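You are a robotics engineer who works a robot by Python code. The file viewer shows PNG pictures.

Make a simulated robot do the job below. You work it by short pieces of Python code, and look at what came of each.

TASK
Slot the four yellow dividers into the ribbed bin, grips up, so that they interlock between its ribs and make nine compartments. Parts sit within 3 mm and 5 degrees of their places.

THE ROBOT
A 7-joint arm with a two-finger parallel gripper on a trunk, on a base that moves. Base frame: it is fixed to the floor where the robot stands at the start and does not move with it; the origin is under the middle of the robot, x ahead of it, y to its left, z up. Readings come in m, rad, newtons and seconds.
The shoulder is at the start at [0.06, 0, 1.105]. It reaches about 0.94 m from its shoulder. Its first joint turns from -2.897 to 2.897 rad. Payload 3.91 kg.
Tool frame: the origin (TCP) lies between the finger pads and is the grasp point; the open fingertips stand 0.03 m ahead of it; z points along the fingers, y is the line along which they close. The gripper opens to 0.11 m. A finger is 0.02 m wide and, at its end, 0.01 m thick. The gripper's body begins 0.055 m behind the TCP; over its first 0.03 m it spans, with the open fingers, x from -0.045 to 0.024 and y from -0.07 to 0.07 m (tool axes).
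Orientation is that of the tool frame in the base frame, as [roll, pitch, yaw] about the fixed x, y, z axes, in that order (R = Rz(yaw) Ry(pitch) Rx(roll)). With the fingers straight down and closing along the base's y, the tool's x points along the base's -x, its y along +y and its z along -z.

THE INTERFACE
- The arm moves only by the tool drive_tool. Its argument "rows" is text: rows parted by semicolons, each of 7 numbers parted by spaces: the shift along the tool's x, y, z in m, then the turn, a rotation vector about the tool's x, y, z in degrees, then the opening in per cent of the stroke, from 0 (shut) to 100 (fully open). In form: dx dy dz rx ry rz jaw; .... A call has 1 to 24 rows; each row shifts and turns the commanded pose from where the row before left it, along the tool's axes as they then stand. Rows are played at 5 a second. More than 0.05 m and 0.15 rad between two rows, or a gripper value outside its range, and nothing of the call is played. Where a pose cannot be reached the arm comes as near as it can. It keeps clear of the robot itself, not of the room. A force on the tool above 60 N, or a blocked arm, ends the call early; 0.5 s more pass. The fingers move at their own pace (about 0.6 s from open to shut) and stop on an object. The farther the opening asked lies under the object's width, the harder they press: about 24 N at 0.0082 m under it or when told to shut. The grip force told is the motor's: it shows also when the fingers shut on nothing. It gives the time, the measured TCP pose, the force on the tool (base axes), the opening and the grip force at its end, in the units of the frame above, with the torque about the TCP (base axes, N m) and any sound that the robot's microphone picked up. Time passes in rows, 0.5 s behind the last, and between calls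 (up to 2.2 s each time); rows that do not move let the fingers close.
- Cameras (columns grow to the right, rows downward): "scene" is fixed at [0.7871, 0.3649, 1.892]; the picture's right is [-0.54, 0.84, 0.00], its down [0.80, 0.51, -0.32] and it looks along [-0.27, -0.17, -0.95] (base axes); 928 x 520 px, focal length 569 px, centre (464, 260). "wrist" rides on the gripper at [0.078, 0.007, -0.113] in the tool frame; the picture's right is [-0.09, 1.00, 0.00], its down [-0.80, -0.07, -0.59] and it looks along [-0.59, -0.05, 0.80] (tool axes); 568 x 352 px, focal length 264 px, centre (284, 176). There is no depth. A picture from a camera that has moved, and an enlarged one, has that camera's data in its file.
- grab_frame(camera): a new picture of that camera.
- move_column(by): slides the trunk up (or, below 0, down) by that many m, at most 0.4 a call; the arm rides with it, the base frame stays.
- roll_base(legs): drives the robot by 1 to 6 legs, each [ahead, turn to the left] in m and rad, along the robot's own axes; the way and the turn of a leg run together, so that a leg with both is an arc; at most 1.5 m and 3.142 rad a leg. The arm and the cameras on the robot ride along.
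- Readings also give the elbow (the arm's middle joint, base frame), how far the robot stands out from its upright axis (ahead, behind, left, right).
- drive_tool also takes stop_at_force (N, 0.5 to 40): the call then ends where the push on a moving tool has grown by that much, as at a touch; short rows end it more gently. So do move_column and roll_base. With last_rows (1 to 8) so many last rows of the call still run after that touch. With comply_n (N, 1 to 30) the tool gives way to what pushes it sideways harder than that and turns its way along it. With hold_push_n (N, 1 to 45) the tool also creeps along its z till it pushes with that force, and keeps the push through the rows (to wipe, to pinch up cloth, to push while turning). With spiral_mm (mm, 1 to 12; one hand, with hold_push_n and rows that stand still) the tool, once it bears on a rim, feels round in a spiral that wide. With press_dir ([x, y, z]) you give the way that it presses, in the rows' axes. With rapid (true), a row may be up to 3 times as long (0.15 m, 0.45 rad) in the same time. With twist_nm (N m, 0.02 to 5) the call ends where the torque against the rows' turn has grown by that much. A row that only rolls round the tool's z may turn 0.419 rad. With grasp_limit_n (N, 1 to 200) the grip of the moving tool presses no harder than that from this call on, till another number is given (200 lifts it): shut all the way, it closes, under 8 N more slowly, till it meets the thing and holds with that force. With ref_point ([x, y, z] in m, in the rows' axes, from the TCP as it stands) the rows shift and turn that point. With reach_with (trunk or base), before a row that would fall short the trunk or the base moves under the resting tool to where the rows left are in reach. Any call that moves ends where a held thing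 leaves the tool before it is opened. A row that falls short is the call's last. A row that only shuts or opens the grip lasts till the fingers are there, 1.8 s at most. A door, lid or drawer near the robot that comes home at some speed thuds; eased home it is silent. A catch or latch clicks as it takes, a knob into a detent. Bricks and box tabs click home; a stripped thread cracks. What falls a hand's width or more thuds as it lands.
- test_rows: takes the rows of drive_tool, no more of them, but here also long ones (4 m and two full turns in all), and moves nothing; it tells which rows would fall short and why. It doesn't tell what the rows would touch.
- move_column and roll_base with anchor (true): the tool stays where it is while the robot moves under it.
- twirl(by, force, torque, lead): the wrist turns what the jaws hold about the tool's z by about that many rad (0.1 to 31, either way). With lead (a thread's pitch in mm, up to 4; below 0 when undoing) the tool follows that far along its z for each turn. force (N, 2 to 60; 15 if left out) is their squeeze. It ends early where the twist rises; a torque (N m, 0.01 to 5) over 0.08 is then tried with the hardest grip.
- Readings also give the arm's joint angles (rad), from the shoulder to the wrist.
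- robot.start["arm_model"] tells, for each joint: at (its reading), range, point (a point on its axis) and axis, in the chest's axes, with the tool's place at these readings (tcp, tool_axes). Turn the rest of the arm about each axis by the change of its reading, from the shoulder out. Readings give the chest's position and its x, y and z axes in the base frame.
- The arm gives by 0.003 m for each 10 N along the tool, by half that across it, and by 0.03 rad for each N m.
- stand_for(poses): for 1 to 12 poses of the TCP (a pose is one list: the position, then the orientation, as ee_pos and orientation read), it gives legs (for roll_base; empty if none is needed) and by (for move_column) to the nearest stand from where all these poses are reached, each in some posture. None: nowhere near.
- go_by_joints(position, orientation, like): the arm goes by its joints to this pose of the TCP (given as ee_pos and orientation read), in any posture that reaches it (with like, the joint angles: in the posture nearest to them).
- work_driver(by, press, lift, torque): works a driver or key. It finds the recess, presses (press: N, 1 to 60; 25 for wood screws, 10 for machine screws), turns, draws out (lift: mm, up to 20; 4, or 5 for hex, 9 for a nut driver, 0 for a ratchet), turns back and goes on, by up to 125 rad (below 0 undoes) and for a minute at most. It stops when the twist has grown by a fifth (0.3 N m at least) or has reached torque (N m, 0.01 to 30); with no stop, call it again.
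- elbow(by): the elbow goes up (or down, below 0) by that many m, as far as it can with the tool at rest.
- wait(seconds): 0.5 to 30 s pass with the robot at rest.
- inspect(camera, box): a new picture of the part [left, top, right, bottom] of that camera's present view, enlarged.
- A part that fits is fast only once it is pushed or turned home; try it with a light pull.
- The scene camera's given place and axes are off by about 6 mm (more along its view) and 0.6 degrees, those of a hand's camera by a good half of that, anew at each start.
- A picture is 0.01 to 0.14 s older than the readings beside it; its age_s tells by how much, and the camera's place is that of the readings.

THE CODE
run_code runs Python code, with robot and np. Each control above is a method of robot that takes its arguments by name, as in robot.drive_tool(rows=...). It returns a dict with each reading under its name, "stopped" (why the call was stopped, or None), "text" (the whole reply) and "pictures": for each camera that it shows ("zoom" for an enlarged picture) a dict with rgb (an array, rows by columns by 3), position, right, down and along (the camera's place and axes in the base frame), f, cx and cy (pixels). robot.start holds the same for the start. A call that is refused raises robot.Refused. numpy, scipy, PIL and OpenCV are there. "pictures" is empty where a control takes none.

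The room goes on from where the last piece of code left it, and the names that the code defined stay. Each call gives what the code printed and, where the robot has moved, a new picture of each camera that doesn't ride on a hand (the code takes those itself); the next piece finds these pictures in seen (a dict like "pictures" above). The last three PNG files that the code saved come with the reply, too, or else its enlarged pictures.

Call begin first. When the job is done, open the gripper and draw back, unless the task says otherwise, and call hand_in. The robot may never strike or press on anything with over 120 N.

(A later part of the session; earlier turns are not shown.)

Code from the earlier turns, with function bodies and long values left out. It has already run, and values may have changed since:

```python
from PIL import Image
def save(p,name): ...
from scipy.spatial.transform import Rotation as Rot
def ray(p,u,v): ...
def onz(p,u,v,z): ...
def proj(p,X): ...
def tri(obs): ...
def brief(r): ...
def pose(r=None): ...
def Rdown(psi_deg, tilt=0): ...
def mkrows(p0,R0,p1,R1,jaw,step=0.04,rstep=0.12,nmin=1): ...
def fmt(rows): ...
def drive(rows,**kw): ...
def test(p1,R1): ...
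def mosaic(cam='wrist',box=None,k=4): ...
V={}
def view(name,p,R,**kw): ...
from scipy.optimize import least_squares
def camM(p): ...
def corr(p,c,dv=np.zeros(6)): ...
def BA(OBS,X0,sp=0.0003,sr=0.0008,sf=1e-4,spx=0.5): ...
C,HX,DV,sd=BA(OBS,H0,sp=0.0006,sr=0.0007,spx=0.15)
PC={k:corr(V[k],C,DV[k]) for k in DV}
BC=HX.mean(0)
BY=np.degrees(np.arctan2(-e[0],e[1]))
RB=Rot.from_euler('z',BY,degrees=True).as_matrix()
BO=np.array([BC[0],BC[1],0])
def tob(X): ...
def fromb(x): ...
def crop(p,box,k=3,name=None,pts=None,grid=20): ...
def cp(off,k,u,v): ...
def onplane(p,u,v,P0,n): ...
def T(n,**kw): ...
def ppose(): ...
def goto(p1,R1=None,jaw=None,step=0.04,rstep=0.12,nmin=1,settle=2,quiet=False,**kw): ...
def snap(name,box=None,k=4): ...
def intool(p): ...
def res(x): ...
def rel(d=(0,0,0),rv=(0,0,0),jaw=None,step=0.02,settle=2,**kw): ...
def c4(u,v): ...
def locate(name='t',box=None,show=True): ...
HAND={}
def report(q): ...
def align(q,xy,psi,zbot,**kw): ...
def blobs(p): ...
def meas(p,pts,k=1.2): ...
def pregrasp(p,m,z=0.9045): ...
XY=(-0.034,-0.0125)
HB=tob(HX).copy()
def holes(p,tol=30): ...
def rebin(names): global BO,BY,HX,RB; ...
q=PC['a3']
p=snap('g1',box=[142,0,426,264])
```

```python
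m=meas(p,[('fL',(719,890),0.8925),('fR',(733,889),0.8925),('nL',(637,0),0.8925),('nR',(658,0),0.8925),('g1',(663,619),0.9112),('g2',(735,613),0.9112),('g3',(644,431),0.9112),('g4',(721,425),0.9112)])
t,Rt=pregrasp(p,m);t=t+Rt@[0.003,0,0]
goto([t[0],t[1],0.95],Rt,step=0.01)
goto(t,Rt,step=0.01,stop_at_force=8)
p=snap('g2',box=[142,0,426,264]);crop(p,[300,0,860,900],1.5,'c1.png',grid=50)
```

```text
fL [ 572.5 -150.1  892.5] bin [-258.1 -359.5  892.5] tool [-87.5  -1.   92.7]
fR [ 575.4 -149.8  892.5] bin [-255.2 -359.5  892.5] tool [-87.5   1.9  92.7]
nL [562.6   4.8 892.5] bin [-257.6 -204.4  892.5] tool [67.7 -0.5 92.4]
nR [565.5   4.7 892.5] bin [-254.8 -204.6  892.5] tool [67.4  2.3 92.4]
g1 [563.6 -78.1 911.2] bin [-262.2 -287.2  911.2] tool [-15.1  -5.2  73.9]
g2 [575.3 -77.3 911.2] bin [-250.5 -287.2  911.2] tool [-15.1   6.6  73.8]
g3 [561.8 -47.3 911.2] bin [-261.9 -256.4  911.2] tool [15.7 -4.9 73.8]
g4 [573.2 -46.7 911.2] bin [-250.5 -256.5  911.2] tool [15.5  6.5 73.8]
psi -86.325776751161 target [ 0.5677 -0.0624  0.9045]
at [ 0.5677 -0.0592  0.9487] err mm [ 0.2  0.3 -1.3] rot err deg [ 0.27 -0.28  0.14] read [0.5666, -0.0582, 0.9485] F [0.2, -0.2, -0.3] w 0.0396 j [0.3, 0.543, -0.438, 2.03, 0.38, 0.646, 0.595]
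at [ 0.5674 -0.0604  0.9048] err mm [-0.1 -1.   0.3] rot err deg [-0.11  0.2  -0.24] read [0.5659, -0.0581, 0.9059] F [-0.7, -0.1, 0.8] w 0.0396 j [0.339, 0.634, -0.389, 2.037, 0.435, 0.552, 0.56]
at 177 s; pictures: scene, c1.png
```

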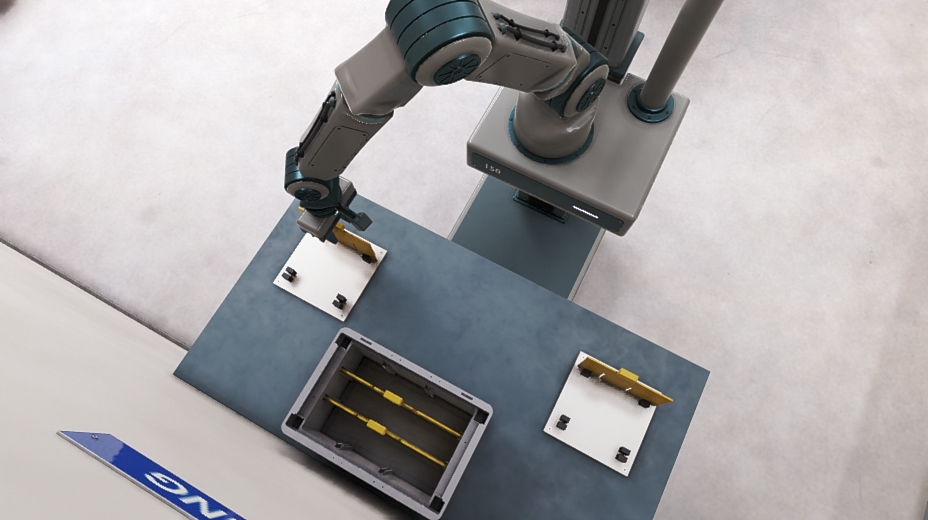

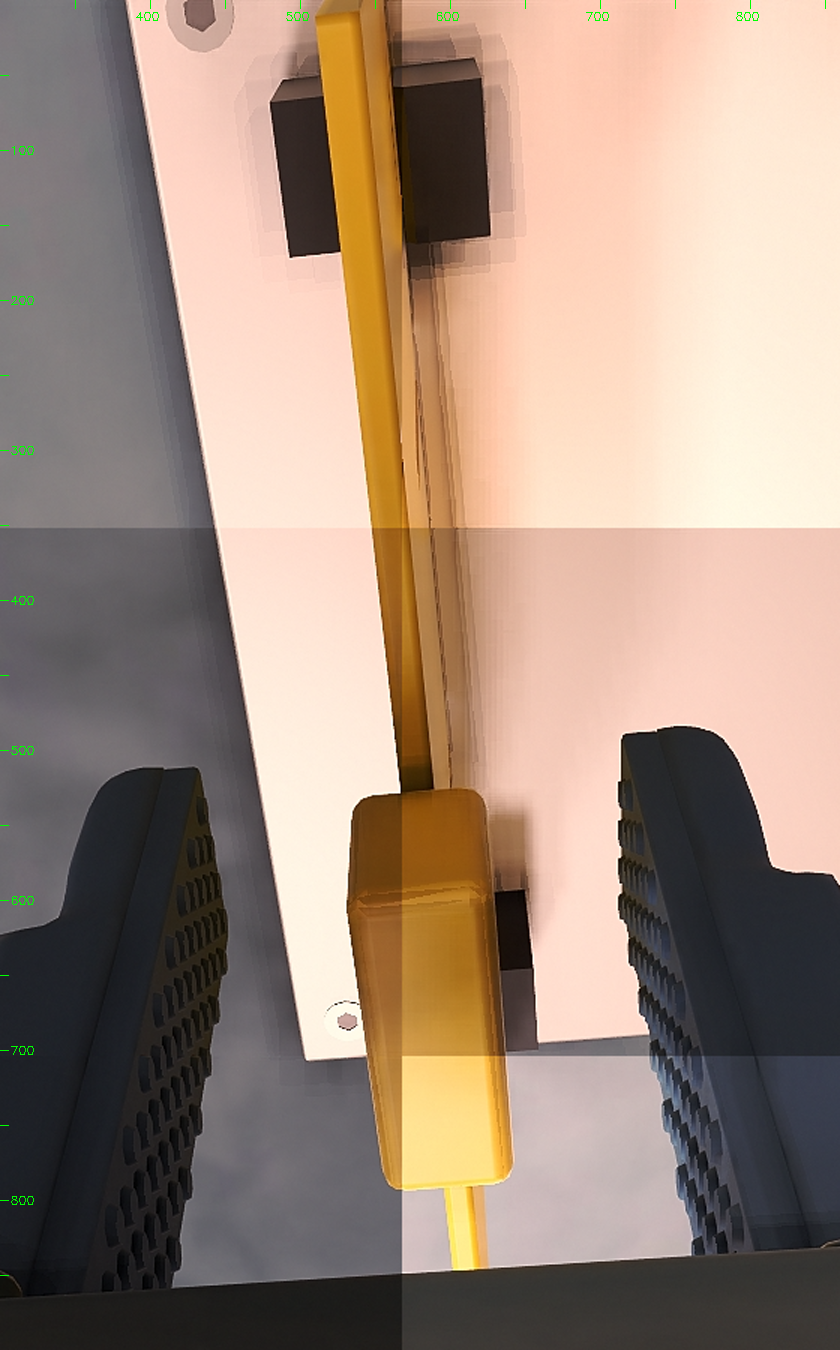

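```python
r=rel([0.0008,0.0007,0],jaw=14,settle=3)
r=rel(jaw=0,settle=4)
p=snap('g3',box=[142,0,426,264]);print(p['tcp'],np.degrees(Rot.from_matrix(p['R']@Rt.T).as_rotvec()))
r=rel([0,0,-0.03],step=0.005,stop_at_force=12)
p=snap('g4',box=[142,0,426,264]);print(p['tcp'])
Image.fromarray(np.hstack([crop(PC[k],[380,0,800,900],1.5,grid=50) for k in ('g3','g4')])).save('c1.png')
```

```text
t 178.0 stop None pos [0.567, -0.0579, 0.905] ori [-3.138, 0.003, 1.629] F [0.5, -0.7, -0.6] T [-0.01, -0.01, -0.03] w 0.0157 g 0.0
t 179.4 stop None pos [0.567, -0.058, 0.9052] ori [-3.138, 0.003, 1.629] F [0.2, 0.6, 0.8] T [0.0, 0.0, 0.01] w 0.0116 g 24.0
[ 0.5673 -0.0584  0.9055] [-0.0646  0.1253 -0.3464]
t 181.8 stop None pos [0.5672, -0.0582, 0.9354] ori [-3.138, 0.003, 1.629] F [0.5, 0.0, 0.4] T [-0.04, -0.01, 0.02] w 0.0116 g 24.0
[ 0.5678 -0.0581  0.9345]
at 182 s; pictures: scene, c1.png
```

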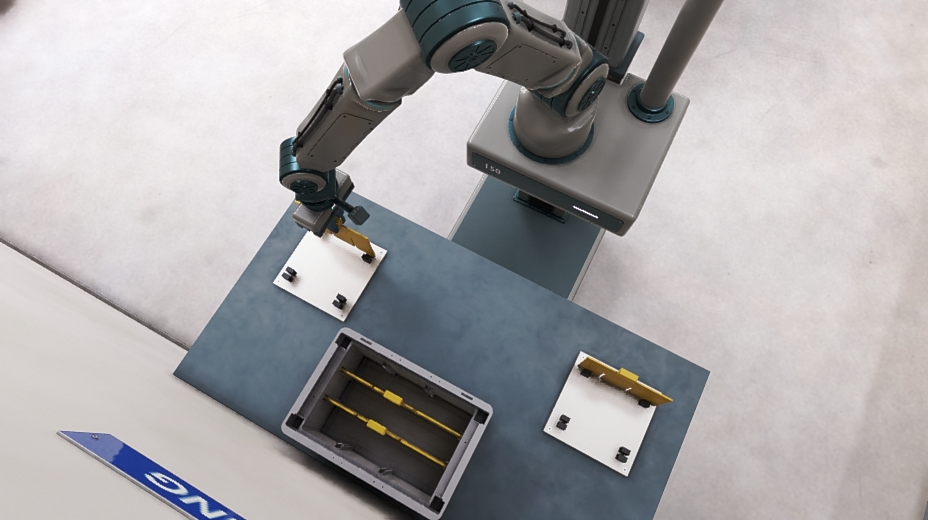

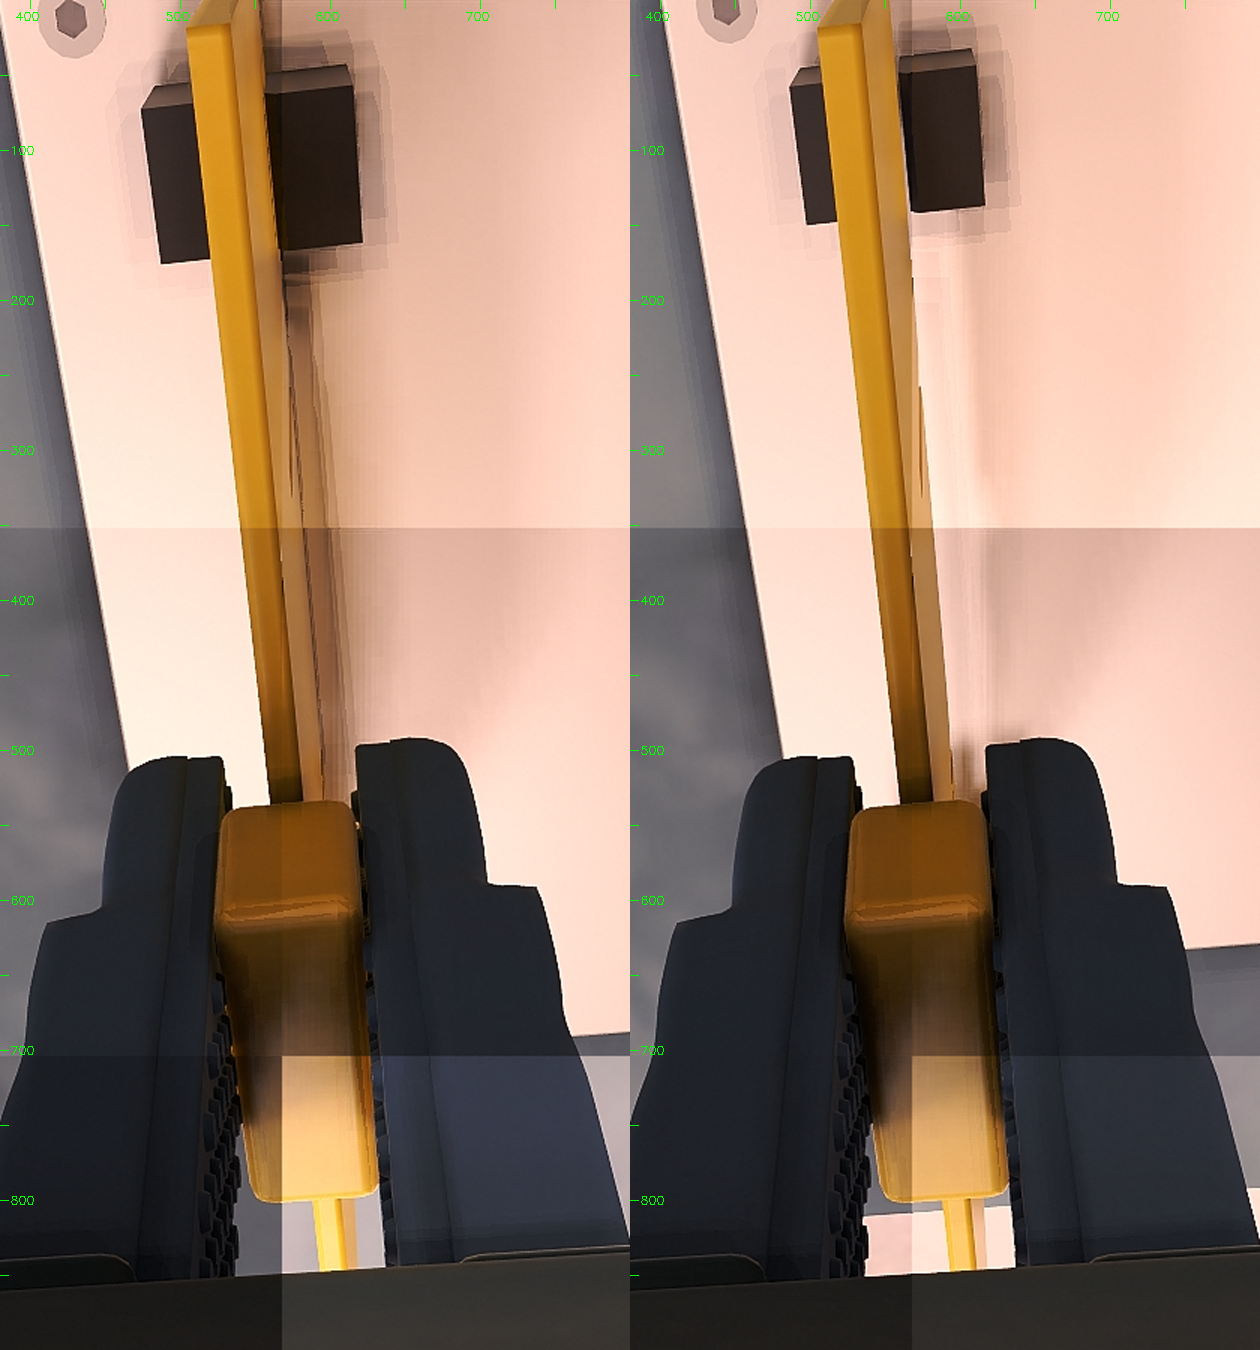

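```python
pt=intool(PC['g4'])
# grip outline from the first divider as a reference
ref_nb=onz(pt,*c4(915,769),0.0106)[0]-0.0010; ref_ft=onz(pt,*c4(945,1178),0.0106-0.0187)[0]-0.0010
print('ref',ref_nb,ref_ft,'second',onz(pt,*c4(915,756),0.0121)[0]-0.0016,onz(pt,*c4(945,1163),0.0121-0.0187)[0]-0.0016)
pitch=Rot.from_matrix(PC['g3']['R'].T@Rt).as_rotvec()[1];print('pitch deg',np.degrees(pitch))
Rh=Rot.from_rotvec([0,pitch,0]).as_matrix()
for zt in (0.011,0.012,0.013):
    e=(onz(pt,*c4(818,28),zt)+onz(pt,*c4(859,25),zt))/2
    print(zt,'by end',e[0]-0.073,e[1],'by grip',onz(pt,*c4(918,803),zt)[0]-ref_nb,onz(pt,*c4(947,1200),zt-0.0187)[0]-ref_ft,'far y',onz(pt,*c4(961,1270),zt))
p0,R0=ppose()
goto([p0[0],p0[1],1.075],R0,step=0.03)
goto([0.68,0.08,1.08],Rdown(BY-30),step=0.03,rstep=0.1)
tg=fromb([-0.011,-0.056,1.07])
goto(tg,Rdown(BY),step=0.03,rstep=0.1)
q=locate('h1');crop(q,[0,0,2272,1056],0.7,'c1.png',grid=100)
```

```text
ref 0.01563378810889799 -0.014706117840970437 second 0.015521066944637663 -0.014862259812980418
pitch deg 0.0564020422231631
0.011 by end -0.002480825544158835 0.0009074930180371708 by grip -0.002480094729844458 -0.0019574412097867755 far y [-0.0438  0.0006  0.011 ]
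0.012 by end -0.0025427858787475527 0.0008626526233923349 by grip -0.003003004693873372 -0.0028547759995322525 far y [-0.0447  0.0005  0.012 ]
0.013 by end -0.002604746213336298 0.000817812228747499 by grip -0.0035259146579022863 -0.0037521107892777295 far y [-0.0457  0.0005  0.013 ]
at [ 0.5681 -0.0564  1.0764] err mm [0.3 1.7 1.4] rot err deg [ 0.04  0.09 -0.17] read [0.5672, -0.0554, 1.077] F [0.6, -0.4, -0.1] w 0.0116 j [0.18, 0.325, -0.56, 1.923, 0.206, 0.951, 0.759]
at [0.6791 0.0806 1.0788] err mm [-0.9  0.6 -1.2] rot err deg [-0.04  0.05  0.21] read [0.6785, 0.0804, 1.0772] F [0.7, 0.0, 0.1] w 0.0116 j [0.087, 0.414, -0.262, 1.738, 0.122, 1.004, 0.143]
at [0.8008 0.1683 1.0694] err mm [ 2.  -1.1 -0.6] rot err deg [ 0.   -0.19  0.02] read [0.8, 0.1698, 1.0685] F [0.5, -0.4, -0.8] w 0.0116 j [0.044, 0.691, -0.106, 1.279, 0.072, 1.173, -0.138]
holes [6, 7] maxres px 0.03 dev [-1.  -0.4 -0.9 -0.   0.1 -0. ]
at 189 s; pictures: scene, c1.png
```

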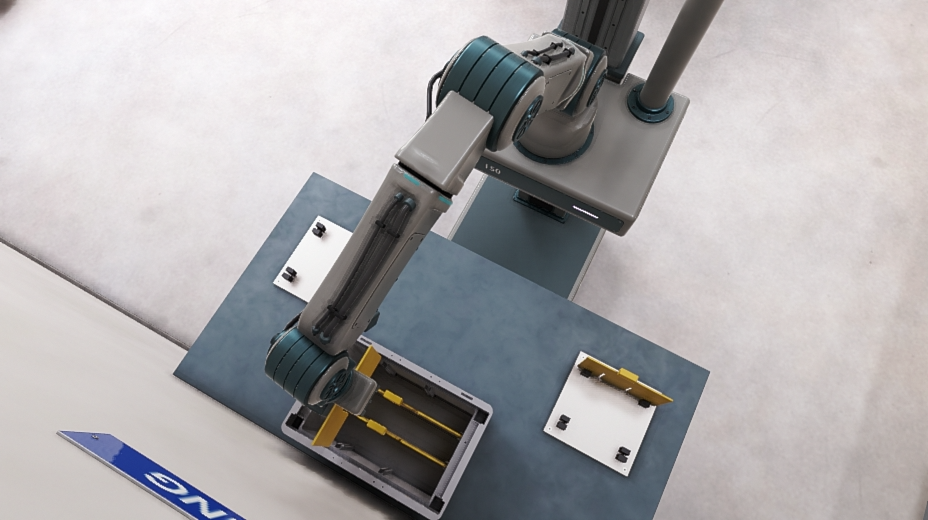

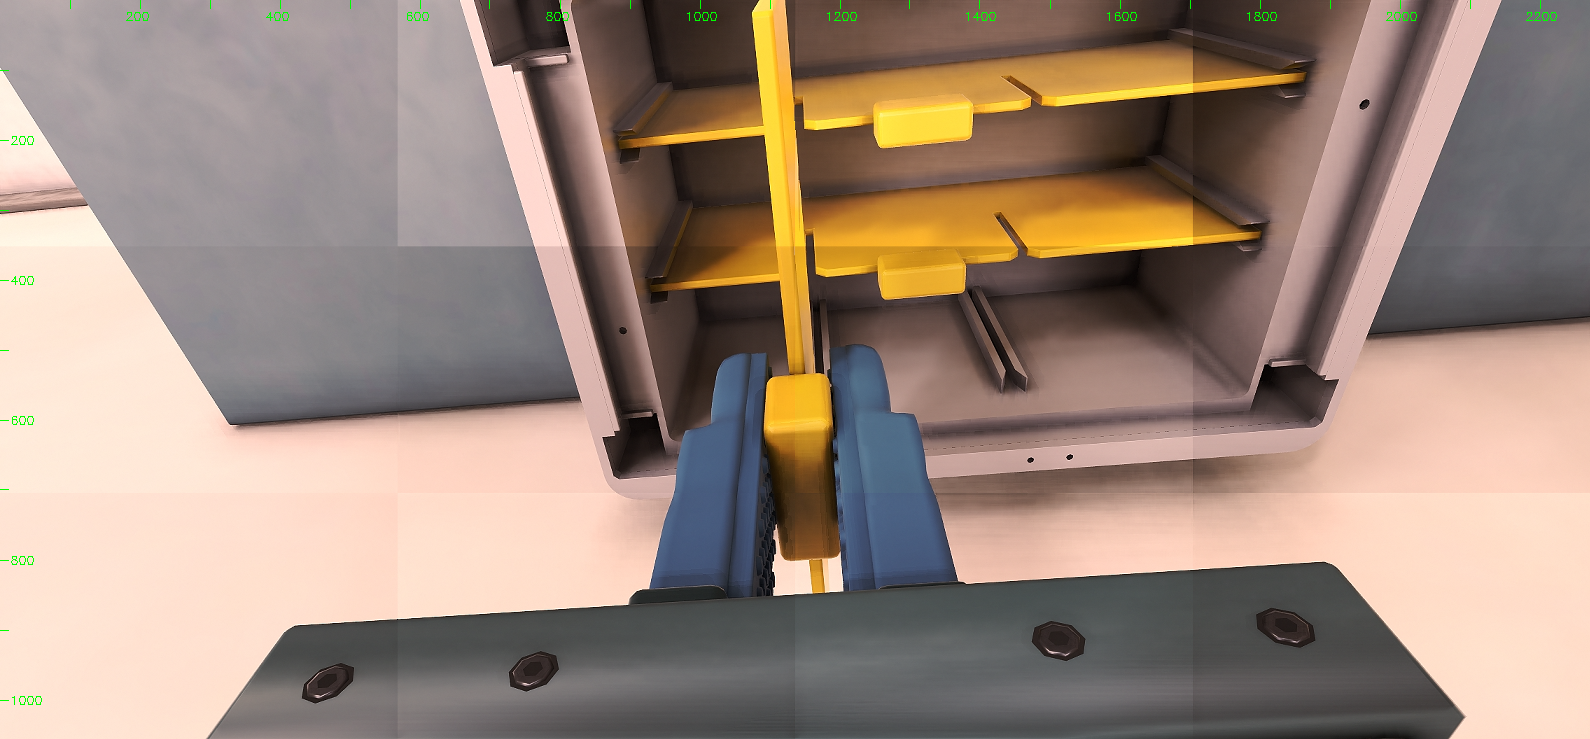

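```python
RBo=Rot.from_euler('z',4.357058471214385,degrees=True).as_matrix();BOo=np.array([BC[0],BC[1],0])
def near(k,uv):
    b=blobs(V[k]);d=np.linalg.norm(b[:,:2]-uv,axis=1);i=d.argmin();return (PC[k],*b[i,:2]) if d[i]<12 else None
ob=[near('b1',(1644,368)),near('b2',(1558.7,786)),near('b5',(1840,410)),near('b7',(1048,200))];print([o and o[1:] for o in ob])
Xa,e=tri([o for o in ob if o]);ha=(Xa-BOo)@RBo;print(ha,e)
hb=ha*[-1,-1,1];Xb=hb@RBo.T+BOo
ob=[near(k,proj(PC[k],Xb)) for k in ['b2','b3','b6']];print([o and o[1:] for o in ob])
if sum(o is not None for o in ob)>=2:
    Xb,e=tri([o for o in ob if o]);print((Xb-BOo)@RBo,e)
HB=np.vstack([HB[:8],ha,hb]);HX=fromb(HB)
def holes(p,tol=30):
    b=blobs(p);uv=proj(p,HX);ob=[]
    for j in range(len(HX)):
        if not(15<uv[j,0]<p['rgb'].shape[1]-15 and 15<uv[j,1]<p['rgb'].shape[0]-15): continue
        d=np.linalg.norm(b[:,:2]-uv[j],axis=1);i=d.argmin()
        if d[i]<tol: ob.append((j,b[i,:2]))
    return ob
def locate(name='t',box=None,show=True):
    p=snap(name,box=box);ob=holes(p,22)
    def res(x): 
        q=corr(V[name],C,x);return np.concatenate([np.ravel([(proj(q,HX[j])-u)/0.25 for j,u in ob]),x[:3]/0.001,x[3:]/0.001])
    s=least_squares(res,np.zeros(6),x_scale=1e-3,loss='soft_l1',f_scale=2)
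    q=corr(V[name],C,s.x);PC[name]=q
    if show: print('holes',[j for j,u in ob],'maxres px',np.round(np.abs(s.fun[:-6]).max()*0.25,2) if ob else None,'dev',np.round(s.x*1000,1))
    return q
HAND.update(o=np.array([-0.0025,0.0008,0.0115]),R=Rh,xa=0.073,xb=-0.087)
q=locate();report(q)
XY=(-0.007,-0.055)
for zb in (0.938,0.924):
    r=align(q,XY,0,zb,step=0.004,stop_at_force=4)
    q=locate();report(q)
    if r['stopped']: break
r=robot.inspect(camera='scene',box=[280,330,460,470]);save(r['pictures']['zoom'],'c2.png')
crop(q,[0,0,2272,1056],0.7,'c1.png',grid=100)
```

```text
[(np.float64(1644.5842105263157), np.float64(368.55263157894734)), (np.float64(1558.62), np.float64(786.4)), (np.float64(1840.0505617977528), np.float64(411.10674157303373)), (np.float64(1048.046052631579), np.float64(201.46052631578948))]
[-0.0281  0.1304  0.9116] [array([0., 0.]), array([ 0.1, -0.1]), array([-0.1,  0.1]), array([ 0., -0.])]
[(np.float64(727.5655737704918), np.float64(403.8524590163934)), None, None]
holes [6, 7, 8, 9] maxres px 0.22 dev [-1.3 -0.7 -0.3 -0.1  0.1  0.8]
bottom a [-80.8 -57.3 953.1] bottom b [ 79.2 -57.2 953.6] top mid [  -8.1  -57.2 1057.8] F [-0.8, -0.4, -1.1]
t 191.2 stop None pos [0.7987, 0.1708, 1.0554] ori [-3.14, 0.003, -3.074] F [0.8, 0.5, -0.3] T [0.03, 0.02, -0.01] w 0.0116 g 23.9
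holes [6, 7, 8] maxres px 0.16 dev [-0.4 -0.6 -0.4  0.3  0.5 -0.8]
bottom a [-80.6 -55.  938.9] bottom b [ 79.4 -54.9 939.1] top mid [  -7.8  -54.7 1043.5] F [-0.6, -0.1, 0.0]
t 193.2 stop None pos [0.7987, 0.1719, 1.0395] ori [-3.14, 0.003, -3.074] F [0.3, -0.6, -0.7] T [0.0, -0.03, -0.01] w 0.0116 g 24.1
holes [6, 7, 8] maxres px 0.07 dev [-0.2 -0.3  0.2  0.3  0.4 -0.7]
bottom a [-80.3 -54.8 924.4] bottom b [ 79.7 -54.8 924.7] top mid [  -7.5  -54.5 1029. ] F [0.1, -0.3, -0.7]
at 194 s; pictures: scene, c2.png, c1.png
```

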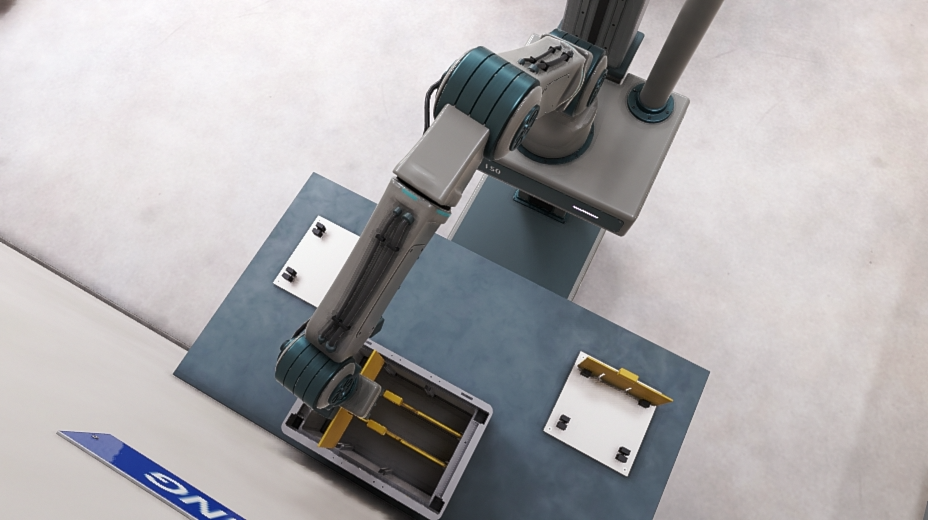

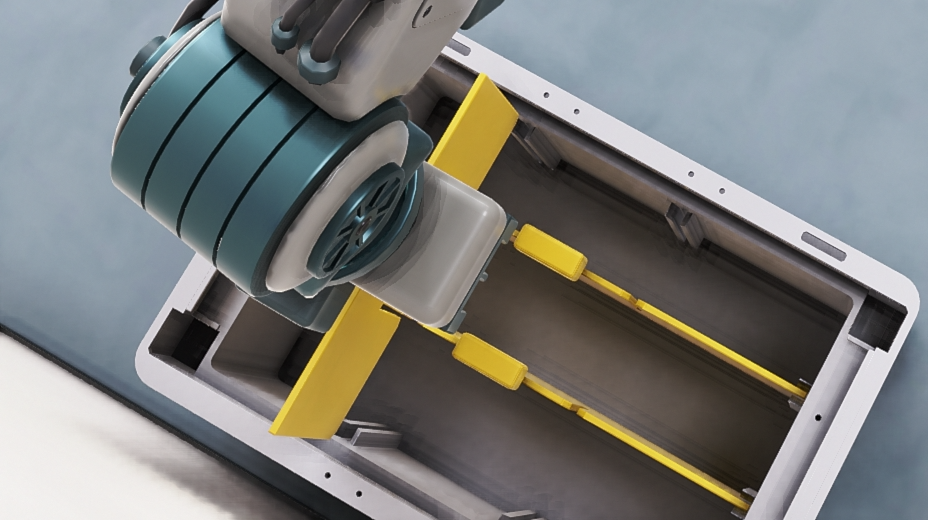

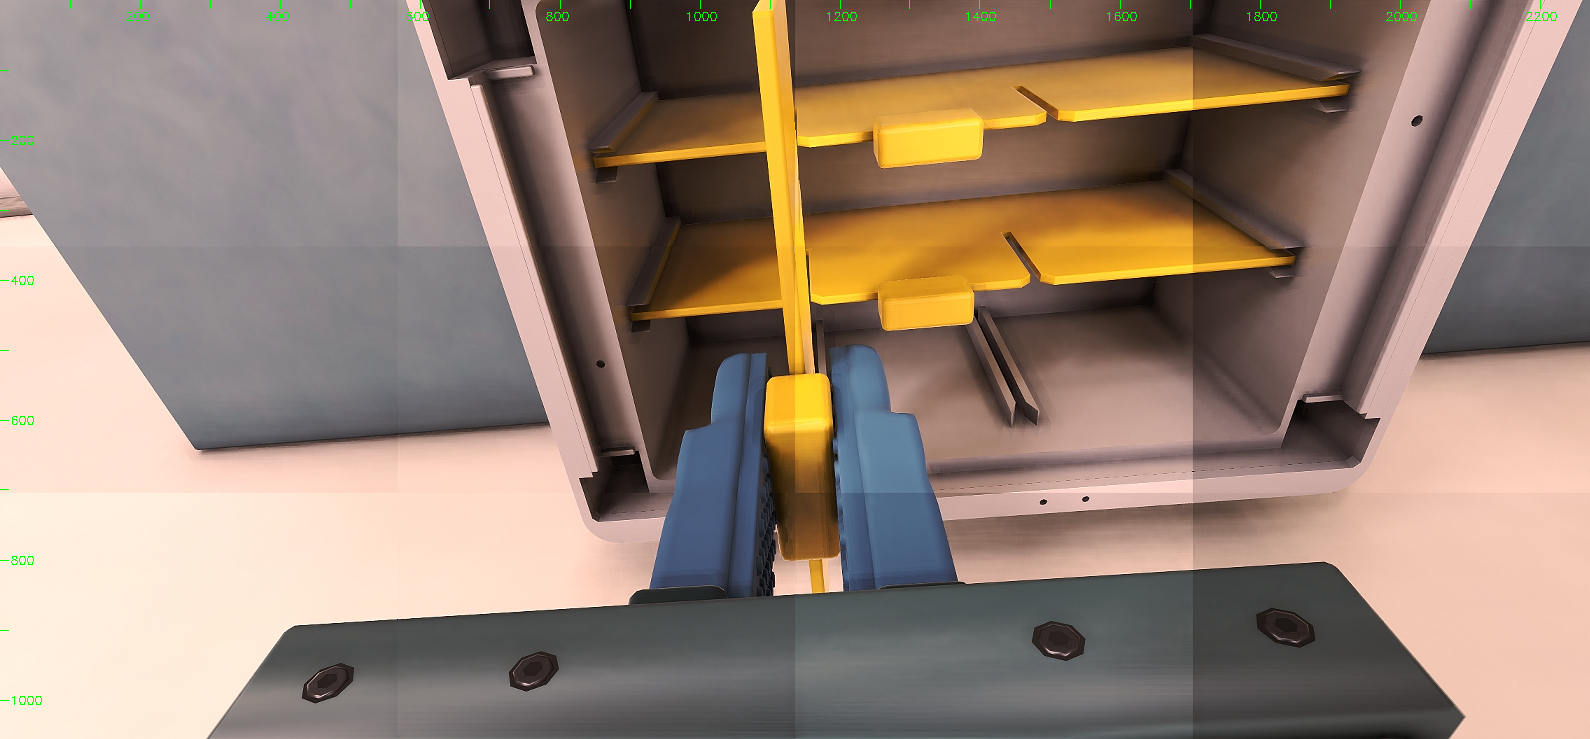

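```python
def down(q,XY,zb,gain=0.6,step=0.003,**kw):
    b=tob(q['tcp']+q['R']@(HAND['o']+HAND['R']@[0,0,0.1045]));m=tob(q['tcp']+q['R']@(HAND['o']+HAND['R']@[0,0,0.08]))
    d=RB@np.array([gain*(XY[0]-m[0]),gain*(XY[1]-m[1]),zb-b[2]])
    return rel(q['R'].T@d,step=step,**kw)
for zb in (0.898,0.876):
    r=down(q,XY,zb,stop_at_force=4)
    q=locate();report(q)
    if r['stopped']: break
r=robot.inspect(camera='scene',box=[280,330,460,470]);save(r['pictures']['zoom'],'c2.png')
crop(q,[0,0,2272,1056],0.7,'c1.png',grid=100)
```

```text
t 196.2 stop None pos [0.8002, 0.1719, 1.0126] ori [-3.14, 0.003, -3.074] F [0.1, 0.4, -0.9] T [-0.04, 0.04, 0.01] w 0.0116 g 23.7
holes [6, 7, 8] maxres px 0.29 dev [-0.7 -1.7 -0.1 -0.6 -0.3  0.7]
bottom a [-79.8 -55.4 897.7] bottom b [ 80.2 -55.3 897.9] top mid [  -6.9  -55.1 1002.3] F [1.4, -0.6, -0.7]
t 199.0 stop None pos [0.7992, 0.1706, 0.9919] ori [3.142, 0.003, -3.074] F [-0.4, 0.1, -1.2] T [0.03, -0.01, 0.08] w 0.0116 g 24.0
holes [8] maxres px 0.01 dev [-0.  -0.5 -0.5 -0.1 -0.   0. ]
bottom a [-80.4 -55.5 876.4] bottom b [ 79.6 -55.1 876.4] top mid [ -7.4 -55.2 980.9] F [0.6, 0.1, -1.6]
at 200 s; pictures: scene, c2.png, c1.png
```

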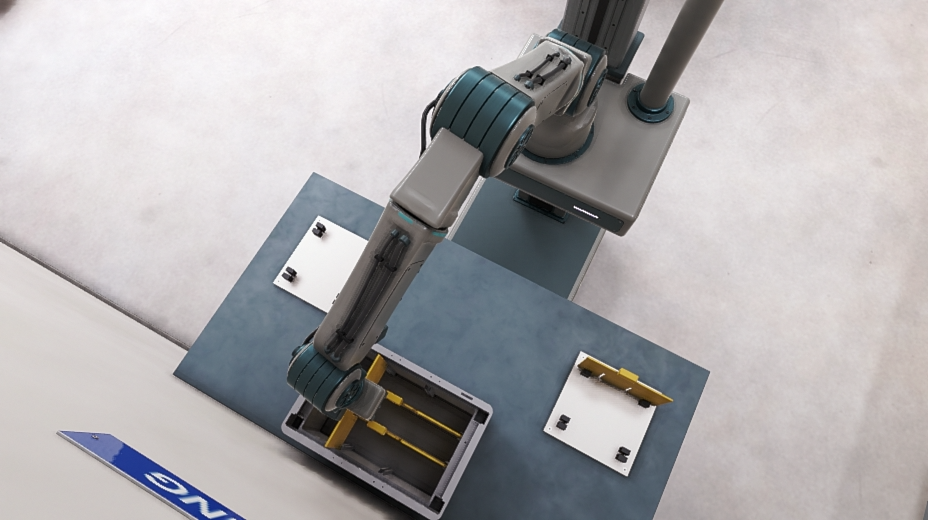

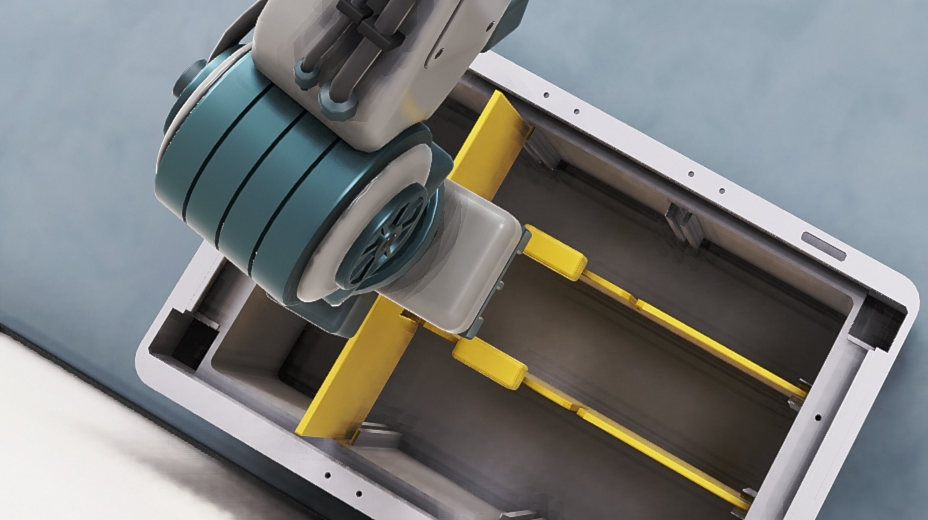

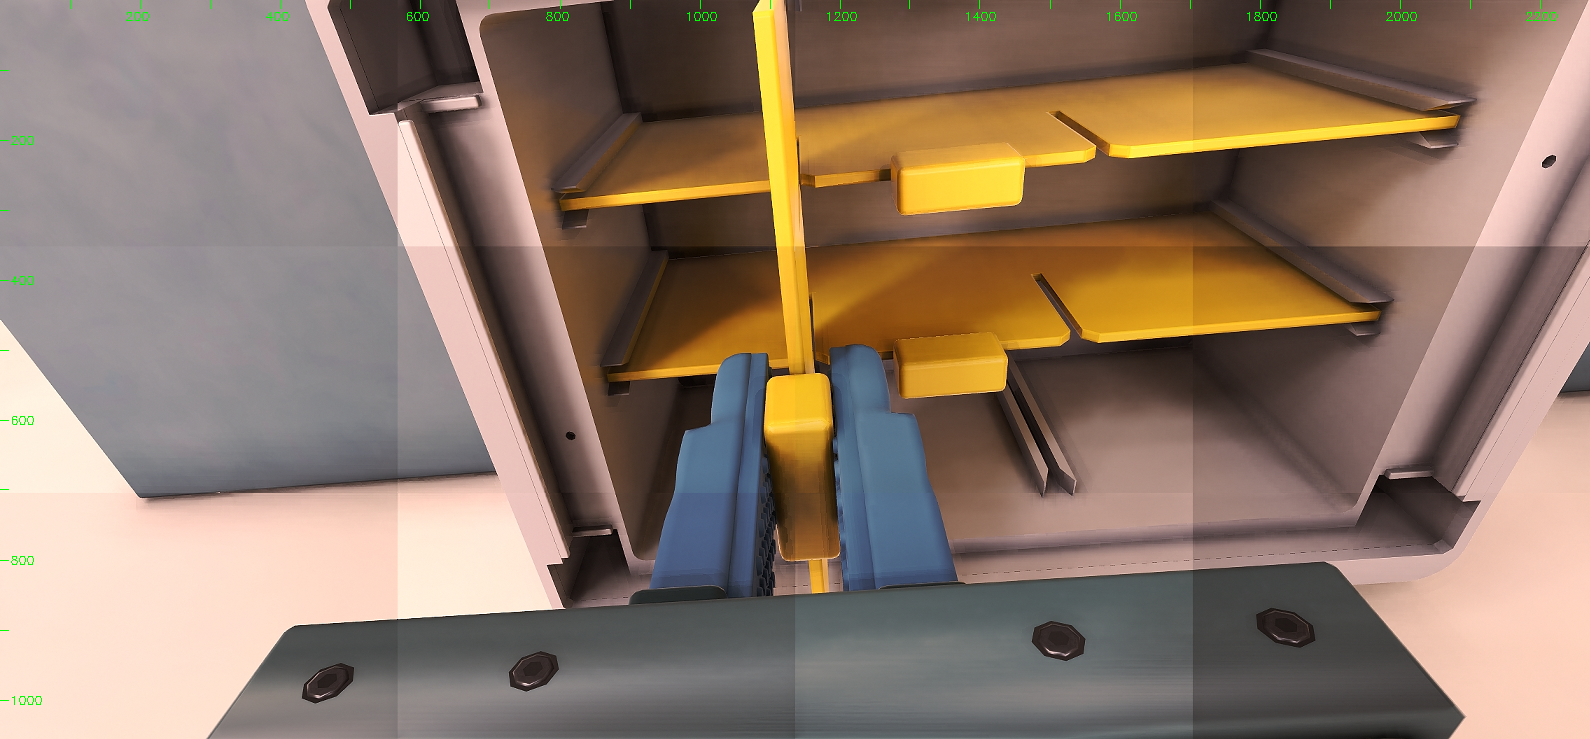

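```python
for zb in (0.848,0.822,0.795):
    r=down(q,XY,zb,gain=0.4,stop_at_force=4.5)
    q=locate();report(q)
    if r['stopped']: break
else:
    r=rel([0,0,0.015],step=0.001,stop_at_force=3)
    q=locate();report(q)
crop(q,[0,0,2272,1056],0.7,'c1.png',grid=100)
```

```text
t 202.2 stop None pos [0.7989, 0.1702, 0.964] ori [3.139, -0.002, -3.075] F [0.0, 1.2, -0.1] T [0.08, 0.03, 0.12] w 0.0116 g 24.4
holes [] maxres px None dev [0. 0. 0. 0. 0. 0.]
bottom a [-80.3 -54.8 847.8] bottom b [ 79.7 -54.6 846.8] top mid [ -6.6 -54.7 951.8] F [-0.4, 1.2, -1.2]
t 205.2 stop None pos [0.7984, 0.1702, 0.9391] ori [-3.141, -0.001, -3.077] F [-0.7, -0.2, -1.6] T [0.05, -0.02, 0.03] w 0.0116 g 24.1
holes [] maxres px None dev [0. 0. 0. 0. 0. 0.]
bottom a [-80.1 -53.9 825.2] bottom b [ 79.9 -54.3 824.4] top mid [ -6.6 -54.1 929.3] F [0.1, 0.2, -1.2]
t 208.4 stop None pos [0.798, 0.1707, 0.9083] ori [-3.141, -0.001, -3.077] F [0.7, -0.2, -0.4] T [-0.03, -0.02, -0.02] w 0.0116 g 24.0
holes [] maxres px None dev [0. 0. 0. 0. 0. 0.]
bottom a [-79.6 -53.8 793.3] bottom b [ 80.4 -54.  792.9] top mid [ -6.3 -53.9 897.6] F [0.0, -0.3, 0.5]
STOPPED stopped in row 9: the force on the tool changed by as much as was asked; the commanded pose now lies on the row's line, as far along as the tool got
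t 211.2 stop stopped in row 9: the force on the tool changed by as much as was asked; the commanded pose now lies on the row's line, as far along as the tool got pos [0.7984, 0.1718, 0.9036] ori [3.141, 0.0, -3.076] F [-0.1, 0.4, 1.4] T [-0.01, -0.01, 0.04] w 0.0116 g 24.1
holes [] maxres px None dev [0. 0. 0. 0. 0. 0.]
bottom a [-79.2 -53.9 788.3] bottom b [ 80.8 -54.  788.5] top mid [ -6.3 -54.  892.9] F [-0.6, -0.4, 0.1]
at 212 s; pictures: scene, c1.png
```

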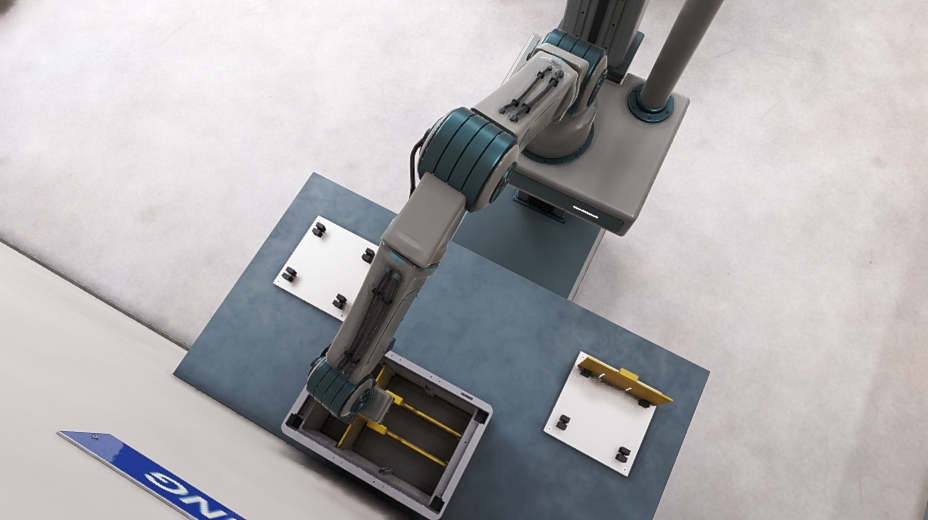

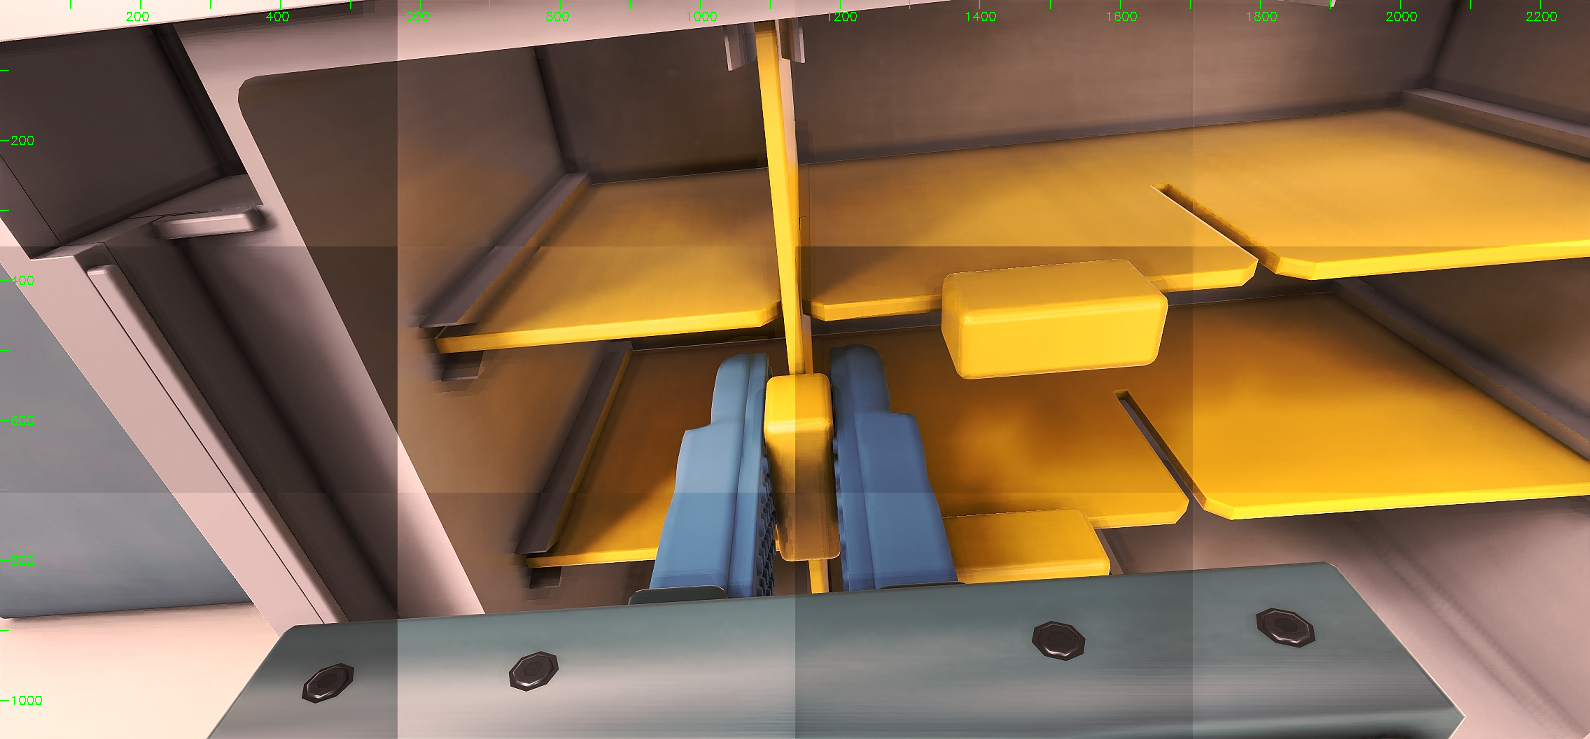

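```python
r=rel(jaw=25,settle=4)
r=rel([0,0,-0.05],step=0.01,stop_at_force=6)
r=rel([0,0,-0.09],step=0.03)
r=rel(jaw=100,settle=3)
goto([0.755,0.225,1.06],Rdown(BY));snap('a4')
goto([0.80,0.17,1.05],Rdown(BY+90));snap('a5')
rebin(['a4','a5']);print(BO,BY)
crop(PC['a4'],[500,0,1800,900],1.2,'c1.png',grid=100);crop(PC['a5'],[600,0,1700,900],1.2,'c2.png',grid=100)
```

```text
t 213.2 stop None pos [0.7994, 0.1707, 0.9039] ori [-3.142, 0.003, -3.074] F [0.0, 0.3, 0.0] T [0.01, -0.01, 0.02] w 0.0276 g 0.1
t 215.8 stop None pos [0.7992, 0.1702, 0.9543] ori [-3.141, 0.003, -3.077] F [0.0, -0.4, 0.7] T [0.0, -0.01, 0.0] w 0.0276 g 0.2
t 216.9 stop None pos [0.7998, 0.1713, 1.0445] ori [-3.141, 0.003, -3.077] F [-0.2, 0.4, -0.3] T [0.02, -0.02, 0.01] w 0.0276 g 0.0
t 218.5 stop None pos [0.7999, 0.1714, 1.0442] ori [-3.139, 0.003, -3.077] F [0.2, -0.6, 0.9] T [0.0, 0.03, -0.03] w 0.1098 g 0.1
at [0.7559 0.2262 1.0583] err mm [ 0.9  1.2 -1.7] rot err deg [ 0.06 -0.13 -0.01] read [0.7539, 0.2267, 1.059] F [0.0, -0.6, 0.6] w 0.1098 j [-0.073, 0.585, -0.117, 1.499, 0.072, 1.058, -0.044]
at [0.8001 0.1698 1.049 ] err mm [ 0.1 -0.2 -1. ] rot err deg [-0.19  0.36  0.18] read [0.7978, 0.1711, 1.0488] F [-0.8, -0.1, -0.9] w 0.1098 j [0.243, 0.723, 0.232, 1.297, -0.169, 1.147, -1.555]
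{'a4': [0, 1, 2, 3, 4, 5, 6, 7, 8], 'a5': [0, 1, 2, 3, 4, 5, 6, 7]}
bin shift mm [1.0217 0.6016] deg -0.029777823159963628 cost 11.36558316953016
[0.807  0.2266 0.    ] 3.813247120306621
at 224 s; pictures: scene, c1.png, c2.png
```

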